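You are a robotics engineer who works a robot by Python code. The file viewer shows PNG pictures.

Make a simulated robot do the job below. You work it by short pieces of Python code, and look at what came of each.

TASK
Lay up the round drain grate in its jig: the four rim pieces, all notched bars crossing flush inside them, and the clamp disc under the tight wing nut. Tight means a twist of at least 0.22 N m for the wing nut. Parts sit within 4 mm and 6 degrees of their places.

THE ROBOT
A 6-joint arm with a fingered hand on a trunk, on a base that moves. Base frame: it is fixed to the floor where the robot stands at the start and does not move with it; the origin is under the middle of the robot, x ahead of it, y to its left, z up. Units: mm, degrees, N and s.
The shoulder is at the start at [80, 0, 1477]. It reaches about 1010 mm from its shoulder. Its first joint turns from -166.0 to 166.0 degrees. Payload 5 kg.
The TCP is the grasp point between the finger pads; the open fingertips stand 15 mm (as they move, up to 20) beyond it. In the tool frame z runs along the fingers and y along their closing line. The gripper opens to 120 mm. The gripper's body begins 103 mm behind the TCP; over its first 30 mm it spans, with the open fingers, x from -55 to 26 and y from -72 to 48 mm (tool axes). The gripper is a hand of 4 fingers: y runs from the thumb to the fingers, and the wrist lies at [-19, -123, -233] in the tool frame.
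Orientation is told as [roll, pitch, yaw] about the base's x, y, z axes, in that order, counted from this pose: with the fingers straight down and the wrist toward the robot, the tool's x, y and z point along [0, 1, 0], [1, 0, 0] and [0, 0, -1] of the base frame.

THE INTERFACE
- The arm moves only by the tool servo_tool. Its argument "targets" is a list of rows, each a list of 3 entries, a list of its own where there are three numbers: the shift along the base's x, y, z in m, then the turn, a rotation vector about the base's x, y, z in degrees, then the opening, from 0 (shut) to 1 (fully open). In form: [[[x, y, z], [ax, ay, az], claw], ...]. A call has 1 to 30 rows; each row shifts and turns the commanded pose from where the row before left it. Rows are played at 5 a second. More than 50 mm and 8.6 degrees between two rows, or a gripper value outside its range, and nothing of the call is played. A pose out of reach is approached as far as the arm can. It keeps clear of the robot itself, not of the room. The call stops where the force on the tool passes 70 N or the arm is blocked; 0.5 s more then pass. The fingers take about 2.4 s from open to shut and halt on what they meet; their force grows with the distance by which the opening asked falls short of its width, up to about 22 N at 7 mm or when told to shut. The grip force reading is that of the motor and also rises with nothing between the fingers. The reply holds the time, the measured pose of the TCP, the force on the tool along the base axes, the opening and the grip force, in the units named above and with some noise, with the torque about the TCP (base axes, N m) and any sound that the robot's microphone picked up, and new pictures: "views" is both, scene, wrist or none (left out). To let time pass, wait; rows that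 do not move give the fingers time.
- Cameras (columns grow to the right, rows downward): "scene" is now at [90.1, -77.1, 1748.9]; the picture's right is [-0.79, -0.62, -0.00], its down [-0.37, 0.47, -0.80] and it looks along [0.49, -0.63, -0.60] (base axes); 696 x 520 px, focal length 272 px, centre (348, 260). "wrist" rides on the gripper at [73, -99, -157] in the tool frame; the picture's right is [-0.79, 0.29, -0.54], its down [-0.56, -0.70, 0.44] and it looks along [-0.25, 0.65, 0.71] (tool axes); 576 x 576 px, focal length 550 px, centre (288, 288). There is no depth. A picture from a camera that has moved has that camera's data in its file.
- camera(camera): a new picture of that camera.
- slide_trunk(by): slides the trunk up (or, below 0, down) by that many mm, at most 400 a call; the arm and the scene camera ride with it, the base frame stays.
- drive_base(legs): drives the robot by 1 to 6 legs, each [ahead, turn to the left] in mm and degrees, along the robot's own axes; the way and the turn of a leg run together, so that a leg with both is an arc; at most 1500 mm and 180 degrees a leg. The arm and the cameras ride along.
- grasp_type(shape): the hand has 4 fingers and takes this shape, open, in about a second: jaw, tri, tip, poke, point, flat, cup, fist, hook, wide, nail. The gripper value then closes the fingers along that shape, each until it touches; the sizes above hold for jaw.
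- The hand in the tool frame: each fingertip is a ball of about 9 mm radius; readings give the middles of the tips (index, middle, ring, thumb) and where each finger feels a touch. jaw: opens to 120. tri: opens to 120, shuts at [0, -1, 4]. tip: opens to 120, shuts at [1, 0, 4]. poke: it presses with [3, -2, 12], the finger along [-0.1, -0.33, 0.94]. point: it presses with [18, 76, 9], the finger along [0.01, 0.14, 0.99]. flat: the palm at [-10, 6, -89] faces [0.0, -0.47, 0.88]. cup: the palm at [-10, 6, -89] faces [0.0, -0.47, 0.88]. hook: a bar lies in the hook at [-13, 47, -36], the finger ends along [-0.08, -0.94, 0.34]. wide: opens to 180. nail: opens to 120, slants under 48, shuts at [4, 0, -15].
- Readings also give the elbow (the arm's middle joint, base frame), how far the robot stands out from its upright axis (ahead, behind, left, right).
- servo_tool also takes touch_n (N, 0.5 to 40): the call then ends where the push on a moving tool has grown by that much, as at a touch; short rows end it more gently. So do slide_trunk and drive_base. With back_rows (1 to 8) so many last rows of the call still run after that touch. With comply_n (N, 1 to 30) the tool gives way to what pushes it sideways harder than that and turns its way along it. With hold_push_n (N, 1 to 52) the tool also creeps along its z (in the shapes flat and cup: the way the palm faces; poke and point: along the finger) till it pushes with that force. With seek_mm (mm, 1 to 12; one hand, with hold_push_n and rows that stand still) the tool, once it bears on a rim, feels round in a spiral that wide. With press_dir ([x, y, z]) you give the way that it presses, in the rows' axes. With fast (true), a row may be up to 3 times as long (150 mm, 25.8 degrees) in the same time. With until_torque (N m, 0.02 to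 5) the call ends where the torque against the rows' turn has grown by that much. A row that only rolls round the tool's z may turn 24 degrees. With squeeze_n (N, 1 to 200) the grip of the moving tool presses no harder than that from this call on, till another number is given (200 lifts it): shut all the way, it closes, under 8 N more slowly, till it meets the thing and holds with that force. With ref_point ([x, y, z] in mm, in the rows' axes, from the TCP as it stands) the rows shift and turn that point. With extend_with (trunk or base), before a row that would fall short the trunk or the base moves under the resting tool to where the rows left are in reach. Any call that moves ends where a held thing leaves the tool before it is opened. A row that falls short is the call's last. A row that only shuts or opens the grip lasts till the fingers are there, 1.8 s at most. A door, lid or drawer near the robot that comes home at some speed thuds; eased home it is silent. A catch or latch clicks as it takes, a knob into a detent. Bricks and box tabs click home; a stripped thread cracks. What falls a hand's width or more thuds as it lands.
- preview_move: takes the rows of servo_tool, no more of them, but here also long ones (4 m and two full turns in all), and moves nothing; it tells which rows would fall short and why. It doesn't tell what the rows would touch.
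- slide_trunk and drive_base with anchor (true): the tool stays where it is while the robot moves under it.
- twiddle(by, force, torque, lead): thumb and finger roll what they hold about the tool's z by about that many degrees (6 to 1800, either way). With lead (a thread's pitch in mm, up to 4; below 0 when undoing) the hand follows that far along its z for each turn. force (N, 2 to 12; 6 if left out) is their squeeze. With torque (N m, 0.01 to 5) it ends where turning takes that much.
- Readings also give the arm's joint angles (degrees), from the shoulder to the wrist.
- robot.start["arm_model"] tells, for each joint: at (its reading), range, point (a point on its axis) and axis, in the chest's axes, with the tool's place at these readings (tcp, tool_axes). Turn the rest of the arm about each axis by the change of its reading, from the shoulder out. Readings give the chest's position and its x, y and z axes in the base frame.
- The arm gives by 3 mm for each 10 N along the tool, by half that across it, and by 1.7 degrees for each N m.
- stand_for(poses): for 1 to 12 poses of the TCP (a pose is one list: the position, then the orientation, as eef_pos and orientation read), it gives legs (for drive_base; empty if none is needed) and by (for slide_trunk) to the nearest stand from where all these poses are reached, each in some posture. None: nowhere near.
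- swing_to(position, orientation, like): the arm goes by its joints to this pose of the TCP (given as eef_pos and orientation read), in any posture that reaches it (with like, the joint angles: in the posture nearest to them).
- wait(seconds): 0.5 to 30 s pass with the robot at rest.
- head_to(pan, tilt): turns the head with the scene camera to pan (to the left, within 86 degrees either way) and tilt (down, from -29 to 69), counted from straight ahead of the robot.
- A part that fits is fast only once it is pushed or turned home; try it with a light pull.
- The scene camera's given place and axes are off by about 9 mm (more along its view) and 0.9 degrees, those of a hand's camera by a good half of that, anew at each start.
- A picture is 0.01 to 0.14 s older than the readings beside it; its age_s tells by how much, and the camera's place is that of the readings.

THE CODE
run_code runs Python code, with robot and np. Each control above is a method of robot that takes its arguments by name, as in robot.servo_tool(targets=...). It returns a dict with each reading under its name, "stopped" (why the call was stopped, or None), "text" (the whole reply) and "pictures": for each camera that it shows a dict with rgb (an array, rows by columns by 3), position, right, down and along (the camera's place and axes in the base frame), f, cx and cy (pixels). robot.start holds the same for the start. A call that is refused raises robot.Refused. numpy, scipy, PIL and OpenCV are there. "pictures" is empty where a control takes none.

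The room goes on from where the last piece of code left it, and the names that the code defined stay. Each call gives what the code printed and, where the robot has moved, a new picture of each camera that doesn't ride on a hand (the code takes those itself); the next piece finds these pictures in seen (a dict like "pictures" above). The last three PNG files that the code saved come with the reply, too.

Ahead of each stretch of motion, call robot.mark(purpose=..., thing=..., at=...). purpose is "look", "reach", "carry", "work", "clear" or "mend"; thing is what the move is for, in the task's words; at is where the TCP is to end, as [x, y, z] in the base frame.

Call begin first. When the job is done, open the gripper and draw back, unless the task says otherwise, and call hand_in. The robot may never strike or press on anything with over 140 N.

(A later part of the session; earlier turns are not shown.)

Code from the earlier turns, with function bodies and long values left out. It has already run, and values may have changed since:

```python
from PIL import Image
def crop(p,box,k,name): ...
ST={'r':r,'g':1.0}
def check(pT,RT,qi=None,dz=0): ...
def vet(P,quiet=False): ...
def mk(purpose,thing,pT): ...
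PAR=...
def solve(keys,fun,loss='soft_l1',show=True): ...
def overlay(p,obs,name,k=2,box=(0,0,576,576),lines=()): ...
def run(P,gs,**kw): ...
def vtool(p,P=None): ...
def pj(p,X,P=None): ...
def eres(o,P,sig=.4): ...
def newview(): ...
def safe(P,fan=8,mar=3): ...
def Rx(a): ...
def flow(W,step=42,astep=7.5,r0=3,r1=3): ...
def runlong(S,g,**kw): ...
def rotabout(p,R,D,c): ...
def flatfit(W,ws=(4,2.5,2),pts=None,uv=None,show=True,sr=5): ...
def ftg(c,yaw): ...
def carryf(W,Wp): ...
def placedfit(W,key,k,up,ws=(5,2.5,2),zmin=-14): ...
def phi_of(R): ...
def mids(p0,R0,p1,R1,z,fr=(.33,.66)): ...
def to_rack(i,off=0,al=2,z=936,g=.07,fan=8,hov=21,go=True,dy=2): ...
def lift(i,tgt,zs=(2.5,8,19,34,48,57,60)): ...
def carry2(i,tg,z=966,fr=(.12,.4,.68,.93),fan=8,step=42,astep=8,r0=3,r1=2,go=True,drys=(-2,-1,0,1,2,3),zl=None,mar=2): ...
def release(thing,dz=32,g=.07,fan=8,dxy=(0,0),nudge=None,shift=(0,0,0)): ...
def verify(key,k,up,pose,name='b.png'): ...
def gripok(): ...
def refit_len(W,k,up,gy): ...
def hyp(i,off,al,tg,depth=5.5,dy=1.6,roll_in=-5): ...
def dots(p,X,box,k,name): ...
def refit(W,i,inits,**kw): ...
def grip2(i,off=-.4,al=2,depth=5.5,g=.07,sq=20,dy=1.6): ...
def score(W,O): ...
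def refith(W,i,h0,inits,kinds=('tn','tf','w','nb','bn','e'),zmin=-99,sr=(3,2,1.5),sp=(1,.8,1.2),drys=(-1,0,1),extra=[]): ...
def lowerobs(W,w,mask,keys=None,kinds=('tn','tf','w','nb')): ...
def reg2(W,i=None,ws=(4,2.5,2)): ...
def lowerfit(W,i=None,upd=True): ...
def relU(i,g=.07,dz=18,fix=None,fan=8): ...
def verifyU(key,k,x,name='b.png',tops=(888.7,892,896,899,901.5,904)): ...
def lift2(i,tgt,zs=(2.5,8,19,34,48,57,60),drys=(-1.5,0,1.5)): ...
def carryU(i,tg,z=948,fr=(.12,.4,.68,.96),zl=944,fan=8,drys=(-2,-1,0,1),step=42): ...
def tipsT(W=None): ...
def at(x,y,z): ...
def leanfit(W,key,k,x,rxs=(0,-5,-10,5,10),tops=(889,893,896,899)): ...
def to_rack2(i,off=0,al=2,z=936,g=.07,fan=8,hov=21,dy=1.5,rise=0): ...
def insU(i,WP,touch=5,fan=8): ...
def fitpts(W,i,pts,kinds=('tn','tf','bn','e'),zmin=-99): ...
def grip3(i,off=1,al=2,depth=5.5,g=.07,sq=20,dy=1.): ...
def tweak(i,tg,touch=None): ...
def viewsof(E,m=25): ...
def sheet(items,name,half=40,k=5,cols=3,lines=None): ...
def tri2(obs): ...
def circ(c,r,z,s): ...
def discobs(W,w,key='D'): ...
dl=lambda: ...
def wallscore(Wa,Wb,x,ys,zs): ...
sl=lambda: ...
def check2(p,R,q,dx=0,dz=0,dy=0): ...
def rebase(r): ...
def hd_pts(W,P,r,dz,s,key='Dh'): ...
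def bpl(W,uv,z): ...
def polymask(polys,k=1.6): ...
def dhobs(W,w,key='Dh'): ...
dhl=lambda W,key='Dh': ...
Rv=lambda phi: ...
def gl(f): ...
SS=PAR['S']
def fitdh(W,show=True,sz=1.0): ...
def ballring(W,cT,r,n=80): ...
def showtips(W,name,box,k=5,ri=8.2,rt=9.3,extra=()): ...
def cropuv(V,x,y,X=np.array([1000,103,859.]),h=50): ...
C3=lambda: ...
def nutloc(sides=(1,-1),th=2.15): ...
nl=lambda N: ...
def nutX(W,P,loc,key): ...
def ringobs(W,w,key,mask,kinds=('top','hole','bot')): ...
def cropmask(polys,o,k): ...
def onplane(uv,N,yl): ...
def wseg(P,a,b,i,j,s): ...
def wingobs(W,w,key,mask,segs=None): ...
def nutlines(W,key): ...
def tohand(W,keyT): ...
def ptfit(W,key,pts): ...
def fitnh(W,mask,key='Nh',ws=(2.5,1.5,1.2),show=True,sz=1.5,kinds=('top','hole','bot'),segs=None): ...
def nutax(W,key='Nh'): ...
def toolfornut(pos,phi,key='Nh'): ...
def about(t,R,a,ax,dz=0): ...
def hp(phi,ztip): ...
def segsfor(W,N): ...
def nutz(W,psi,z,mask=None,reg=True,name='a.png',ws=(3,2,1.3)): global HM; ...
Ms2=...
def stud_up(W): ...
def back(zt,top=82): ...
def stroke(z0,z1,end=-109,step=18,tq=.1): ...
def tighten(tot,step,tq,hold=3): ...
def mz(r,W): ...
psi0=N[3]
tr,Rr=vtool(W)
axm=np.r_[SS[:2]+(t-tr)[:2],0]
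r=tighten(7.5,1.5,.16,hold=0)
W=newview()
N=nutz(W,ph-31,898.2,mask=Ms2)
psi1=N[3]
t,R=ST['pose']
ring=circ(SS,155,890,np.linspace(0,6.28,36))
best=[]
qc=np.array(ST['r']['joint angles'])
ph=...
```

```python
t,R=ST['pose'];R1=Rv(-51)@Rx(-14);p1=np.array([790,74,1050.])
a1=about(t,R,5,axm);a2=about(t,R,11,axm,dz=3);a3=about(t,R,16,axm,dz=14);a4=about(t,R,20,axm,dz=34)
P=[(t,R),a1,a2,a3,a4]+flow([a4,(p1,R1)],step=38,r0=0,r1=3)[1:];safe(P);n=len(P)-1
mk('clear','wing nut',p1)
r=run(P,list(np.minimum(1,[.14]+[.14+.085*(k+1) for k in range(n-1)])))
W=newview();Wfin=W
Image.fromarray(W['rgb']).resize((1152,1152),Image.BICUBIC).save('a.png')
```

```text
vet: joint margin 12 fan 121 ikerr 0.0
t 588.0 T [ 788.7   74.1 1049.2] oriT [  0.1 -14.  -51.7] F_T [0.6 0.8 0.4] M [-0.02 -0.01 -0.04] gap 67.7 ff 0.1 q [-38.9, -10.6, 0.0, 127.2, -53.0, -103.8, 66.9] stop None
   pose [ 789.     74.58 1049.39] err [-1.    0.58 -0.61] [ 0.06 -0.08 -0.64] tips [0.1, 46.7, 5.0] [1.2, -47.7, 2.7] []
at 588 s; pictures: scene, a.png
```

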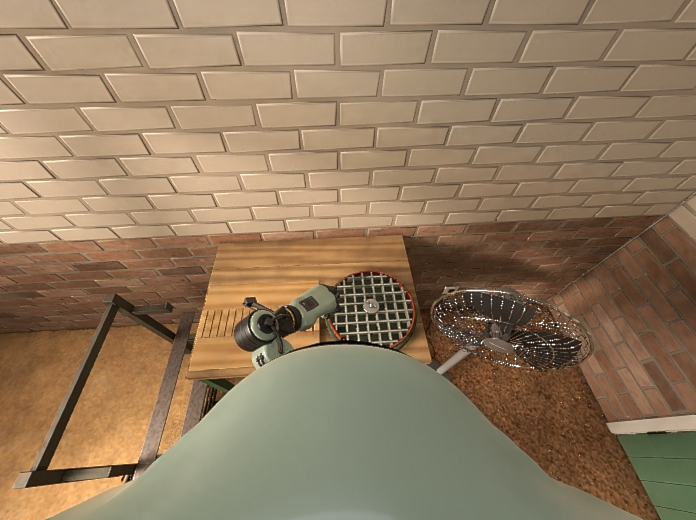

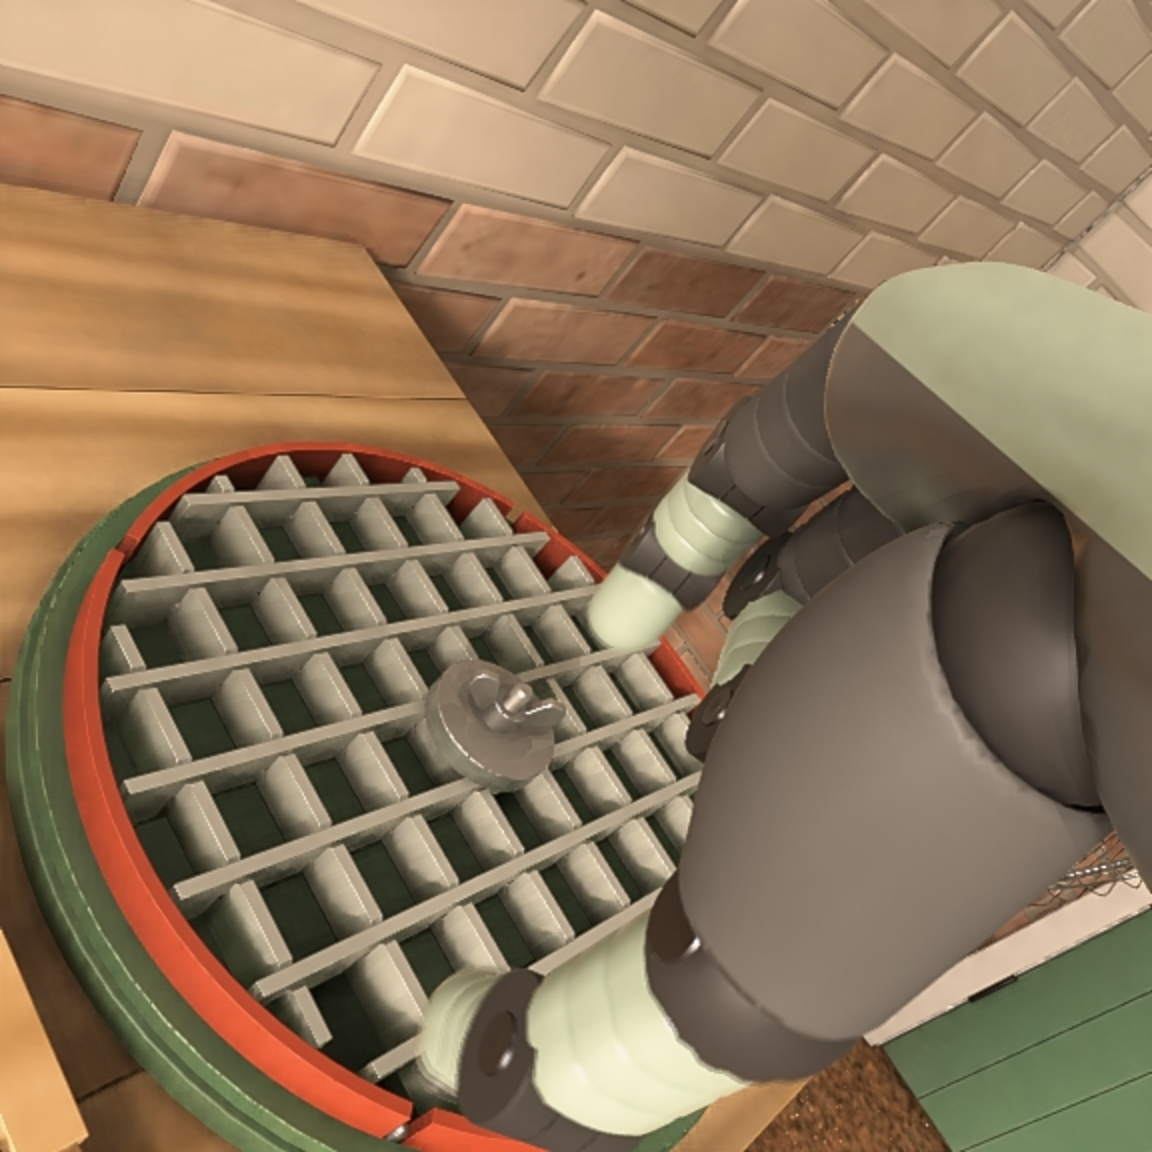

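```python
HM=~polymask([[(570,640),(600,560),(680,470),(850,290),(960,250),(1152,300),(1152,1152),(450,1152),(405,1080),(415,990),(460,955),(530,955),(635,905),(675,850),(680,720),(690,660),(620,665)],[(410,700),(450,650),(540,670),(575,710),(560,790),(480,805),(420,780)]],k=2)
O2=reg2(W,ws=(4,2.5,2))
PAR['N']=np.array([SS[0],SS[1],898.3,psi1,0,0]);n0=PAR['N'].copy()
for w in (2,1.2):
    O=ringobs(W,w,'N',None,('top','bot'))+wingobs(W,w,'N',None,segsfor(W,PAR['N']))
    solve(['N'],lambda P:[eres(o,P) for o in O]+[(P['N']-n0)/[.3,.3,3,15,.3,.3]],show=w<2)
print('psi when last held',psi1)
uv=pj(W,SS).astype(int)
overlay(W,[],'b.png',k=9,box=(uv[0]-60,uv[1]-40,uv[0]+40,uv[1]+60),lines=nutlines(W,'N')+dl()[:2])
s=np.linspace(0,6.3,200);zr=PAR['zt'][0]+PAR['rim'][3]
overlay(W,O2,'a.png',k=3,box=(0,205,380,576),lines=[circ(PAR['J'],PAR['rim'][0],zr,s),circ(PAR['J'],PAR['rim'][1],zr,s)])
sc=robot.camera(camera='scene')['pictures']['scene'];crop(sc,(180,220,620,400),3,'c.png')
```

```text
reg [-0.02 -0.79 -0.06  0.03 -0.03  0.02] [] [('L18', 'tn', 46, 0.3), ('L18', 'tf', 46, 0.2), ('L90', 'tn', 48, -0.4), ('L90', 'tf', 48, -0.0), ('R90', 'tn', 1, -2.3), ('R90', 'tf', 38, 0.3), ('R18', 'tn', 5, 0.3), ('R18', 'tf', 42, -0.0), ('L126', 'tn', 36, 0.5), ('L126', 'tf', 37, 0.1), ('R126', 'tn', 11, 2.5), ('R126', 'tf', 11, -0.1), ('L54', 'tn', 52, -0.5), ('L54', 'tf', 54, -0.2), ('R54', 'tn', 3, 0.2), ('R54', 'tf', 52, -0.1), ('U+54', 'tn', 97, -0.2), ('U+54', 'tf', 102, -0.0), ('U+18', 'tn', 63, -0.1), ('U+18', 'tf', 64, 0.1), ('U+126', 'tn', 58, -0.2), ('U+126', 'tf', 58, 0.1), ('U-54', 'tn', 75, -0.2), ('U-54', 'tf', 88, 0.1), ('U+90', 'tn', 89, -0.0), ('U+90', 'tf', 92, 0.2), ('U-18', 'tn', 72, -0.1), ('U-18', 'tf', 76, 0.2), ('U-90', 'tn', 4, -0.2), ('U-90', 'tf', 7, 0.6)]
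N [ 861.25  -85.68  898.2  -129.87   -0.13   -0.06] +- [0.15 0.29 0.28 0.83 0.33 0.29]
cost 17.620112415579218 70
psi when last held -132.08437637656536
at 589 s; pictures: b.png, a.png, c.png
```

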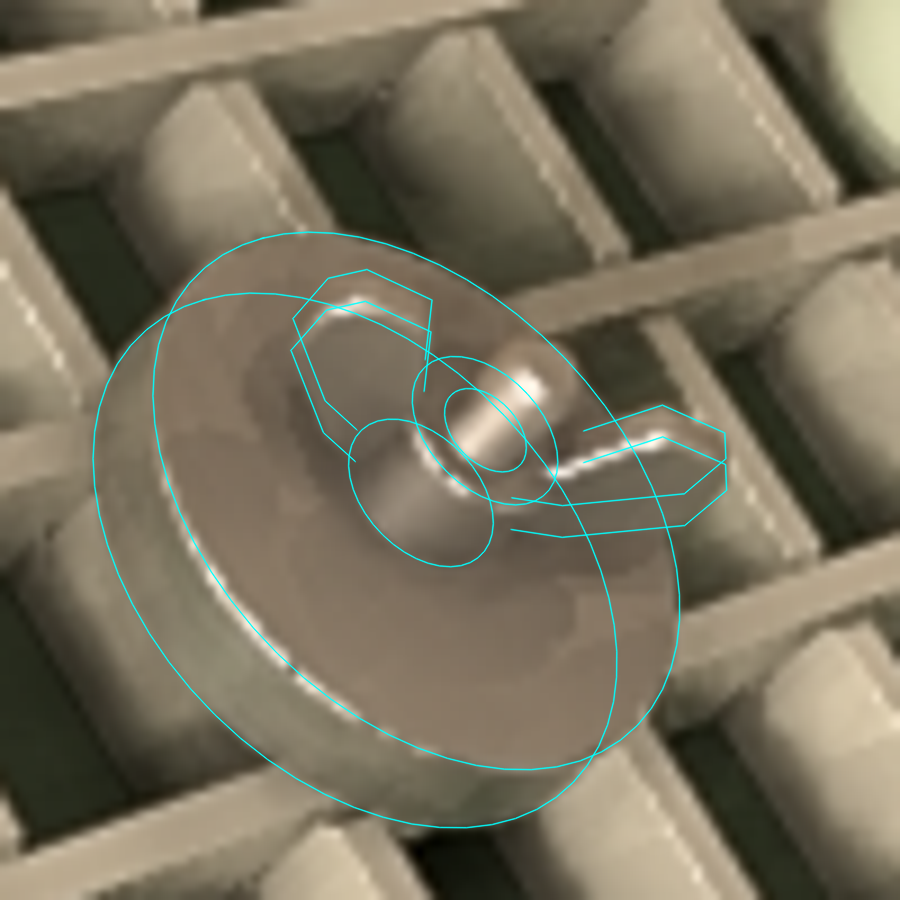

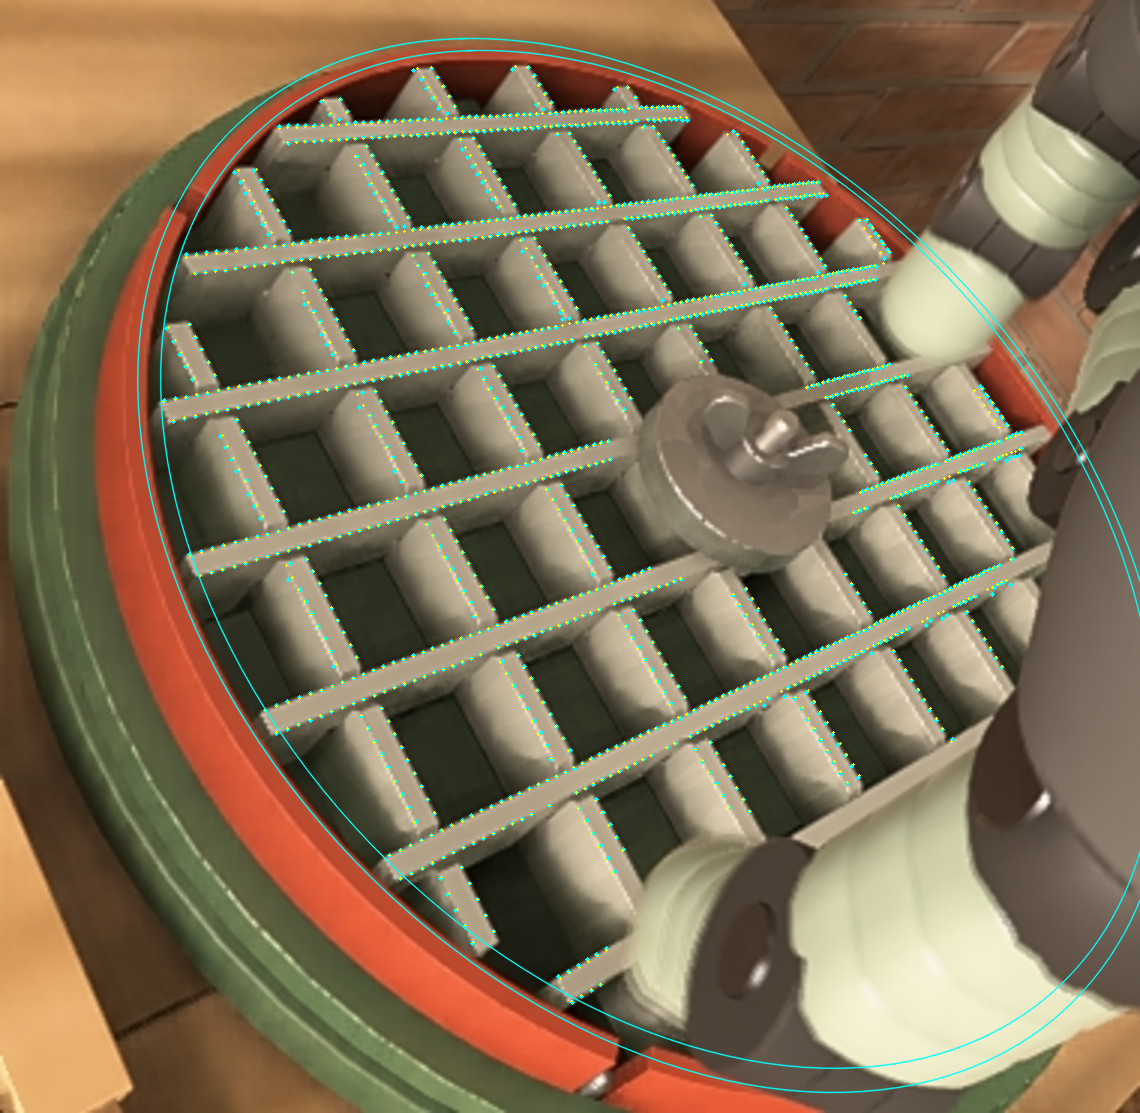

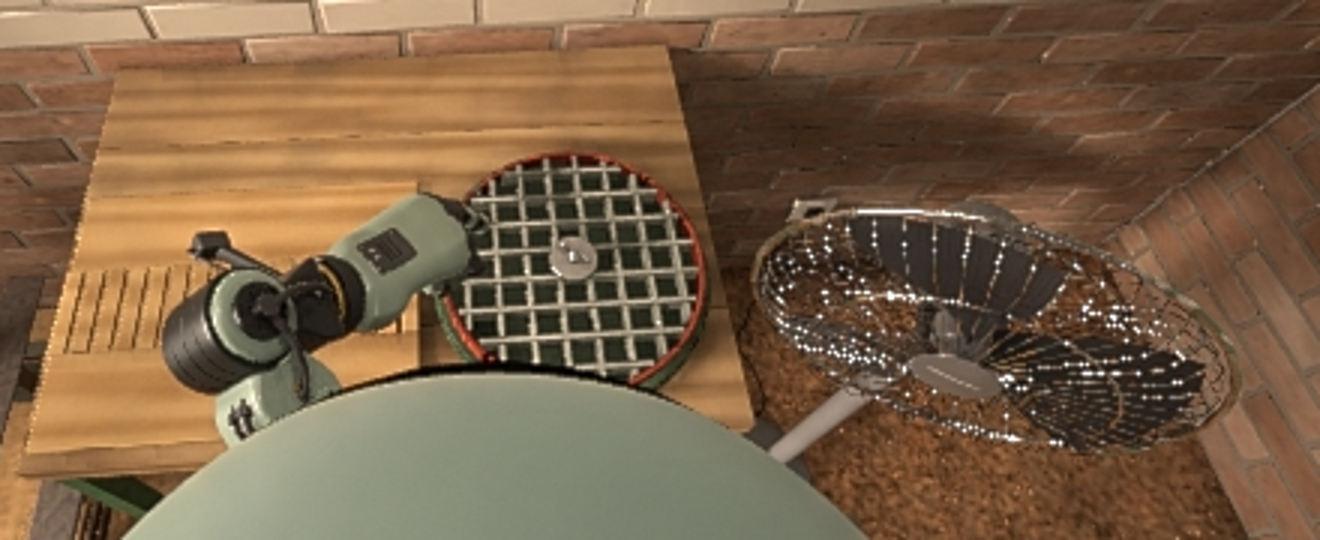

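```python
F=W['rgb'].astype(float)
overlay(W,[],'a.png',k=3,box=(0,205,380,576),lines=[circ(PAR['J'],PAR['rim'][0],888.4,s),circ(PAR['J'],PAR['rim'][1],888.4,s)])
sc=robot.camera(camera='scene')['pictures']['scene']
print('fan cage now',pj(sc,np.array([805,-266,999.])))
```

```text
fan cage now [436.31 307.35]
at 589 s; pictures: a.png
```

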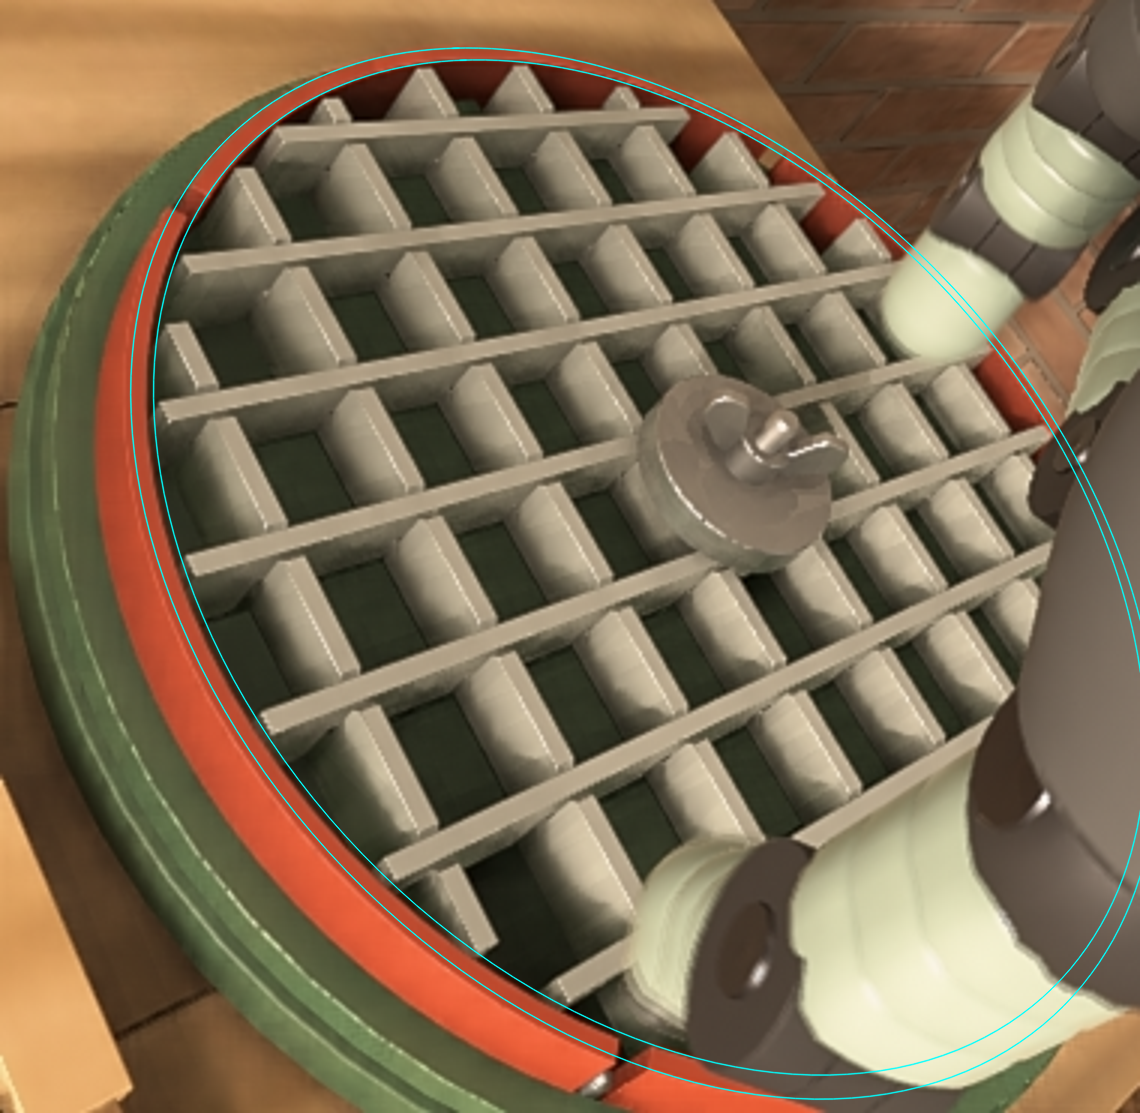

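Request:
hand_in()

```text
Handed in.
```

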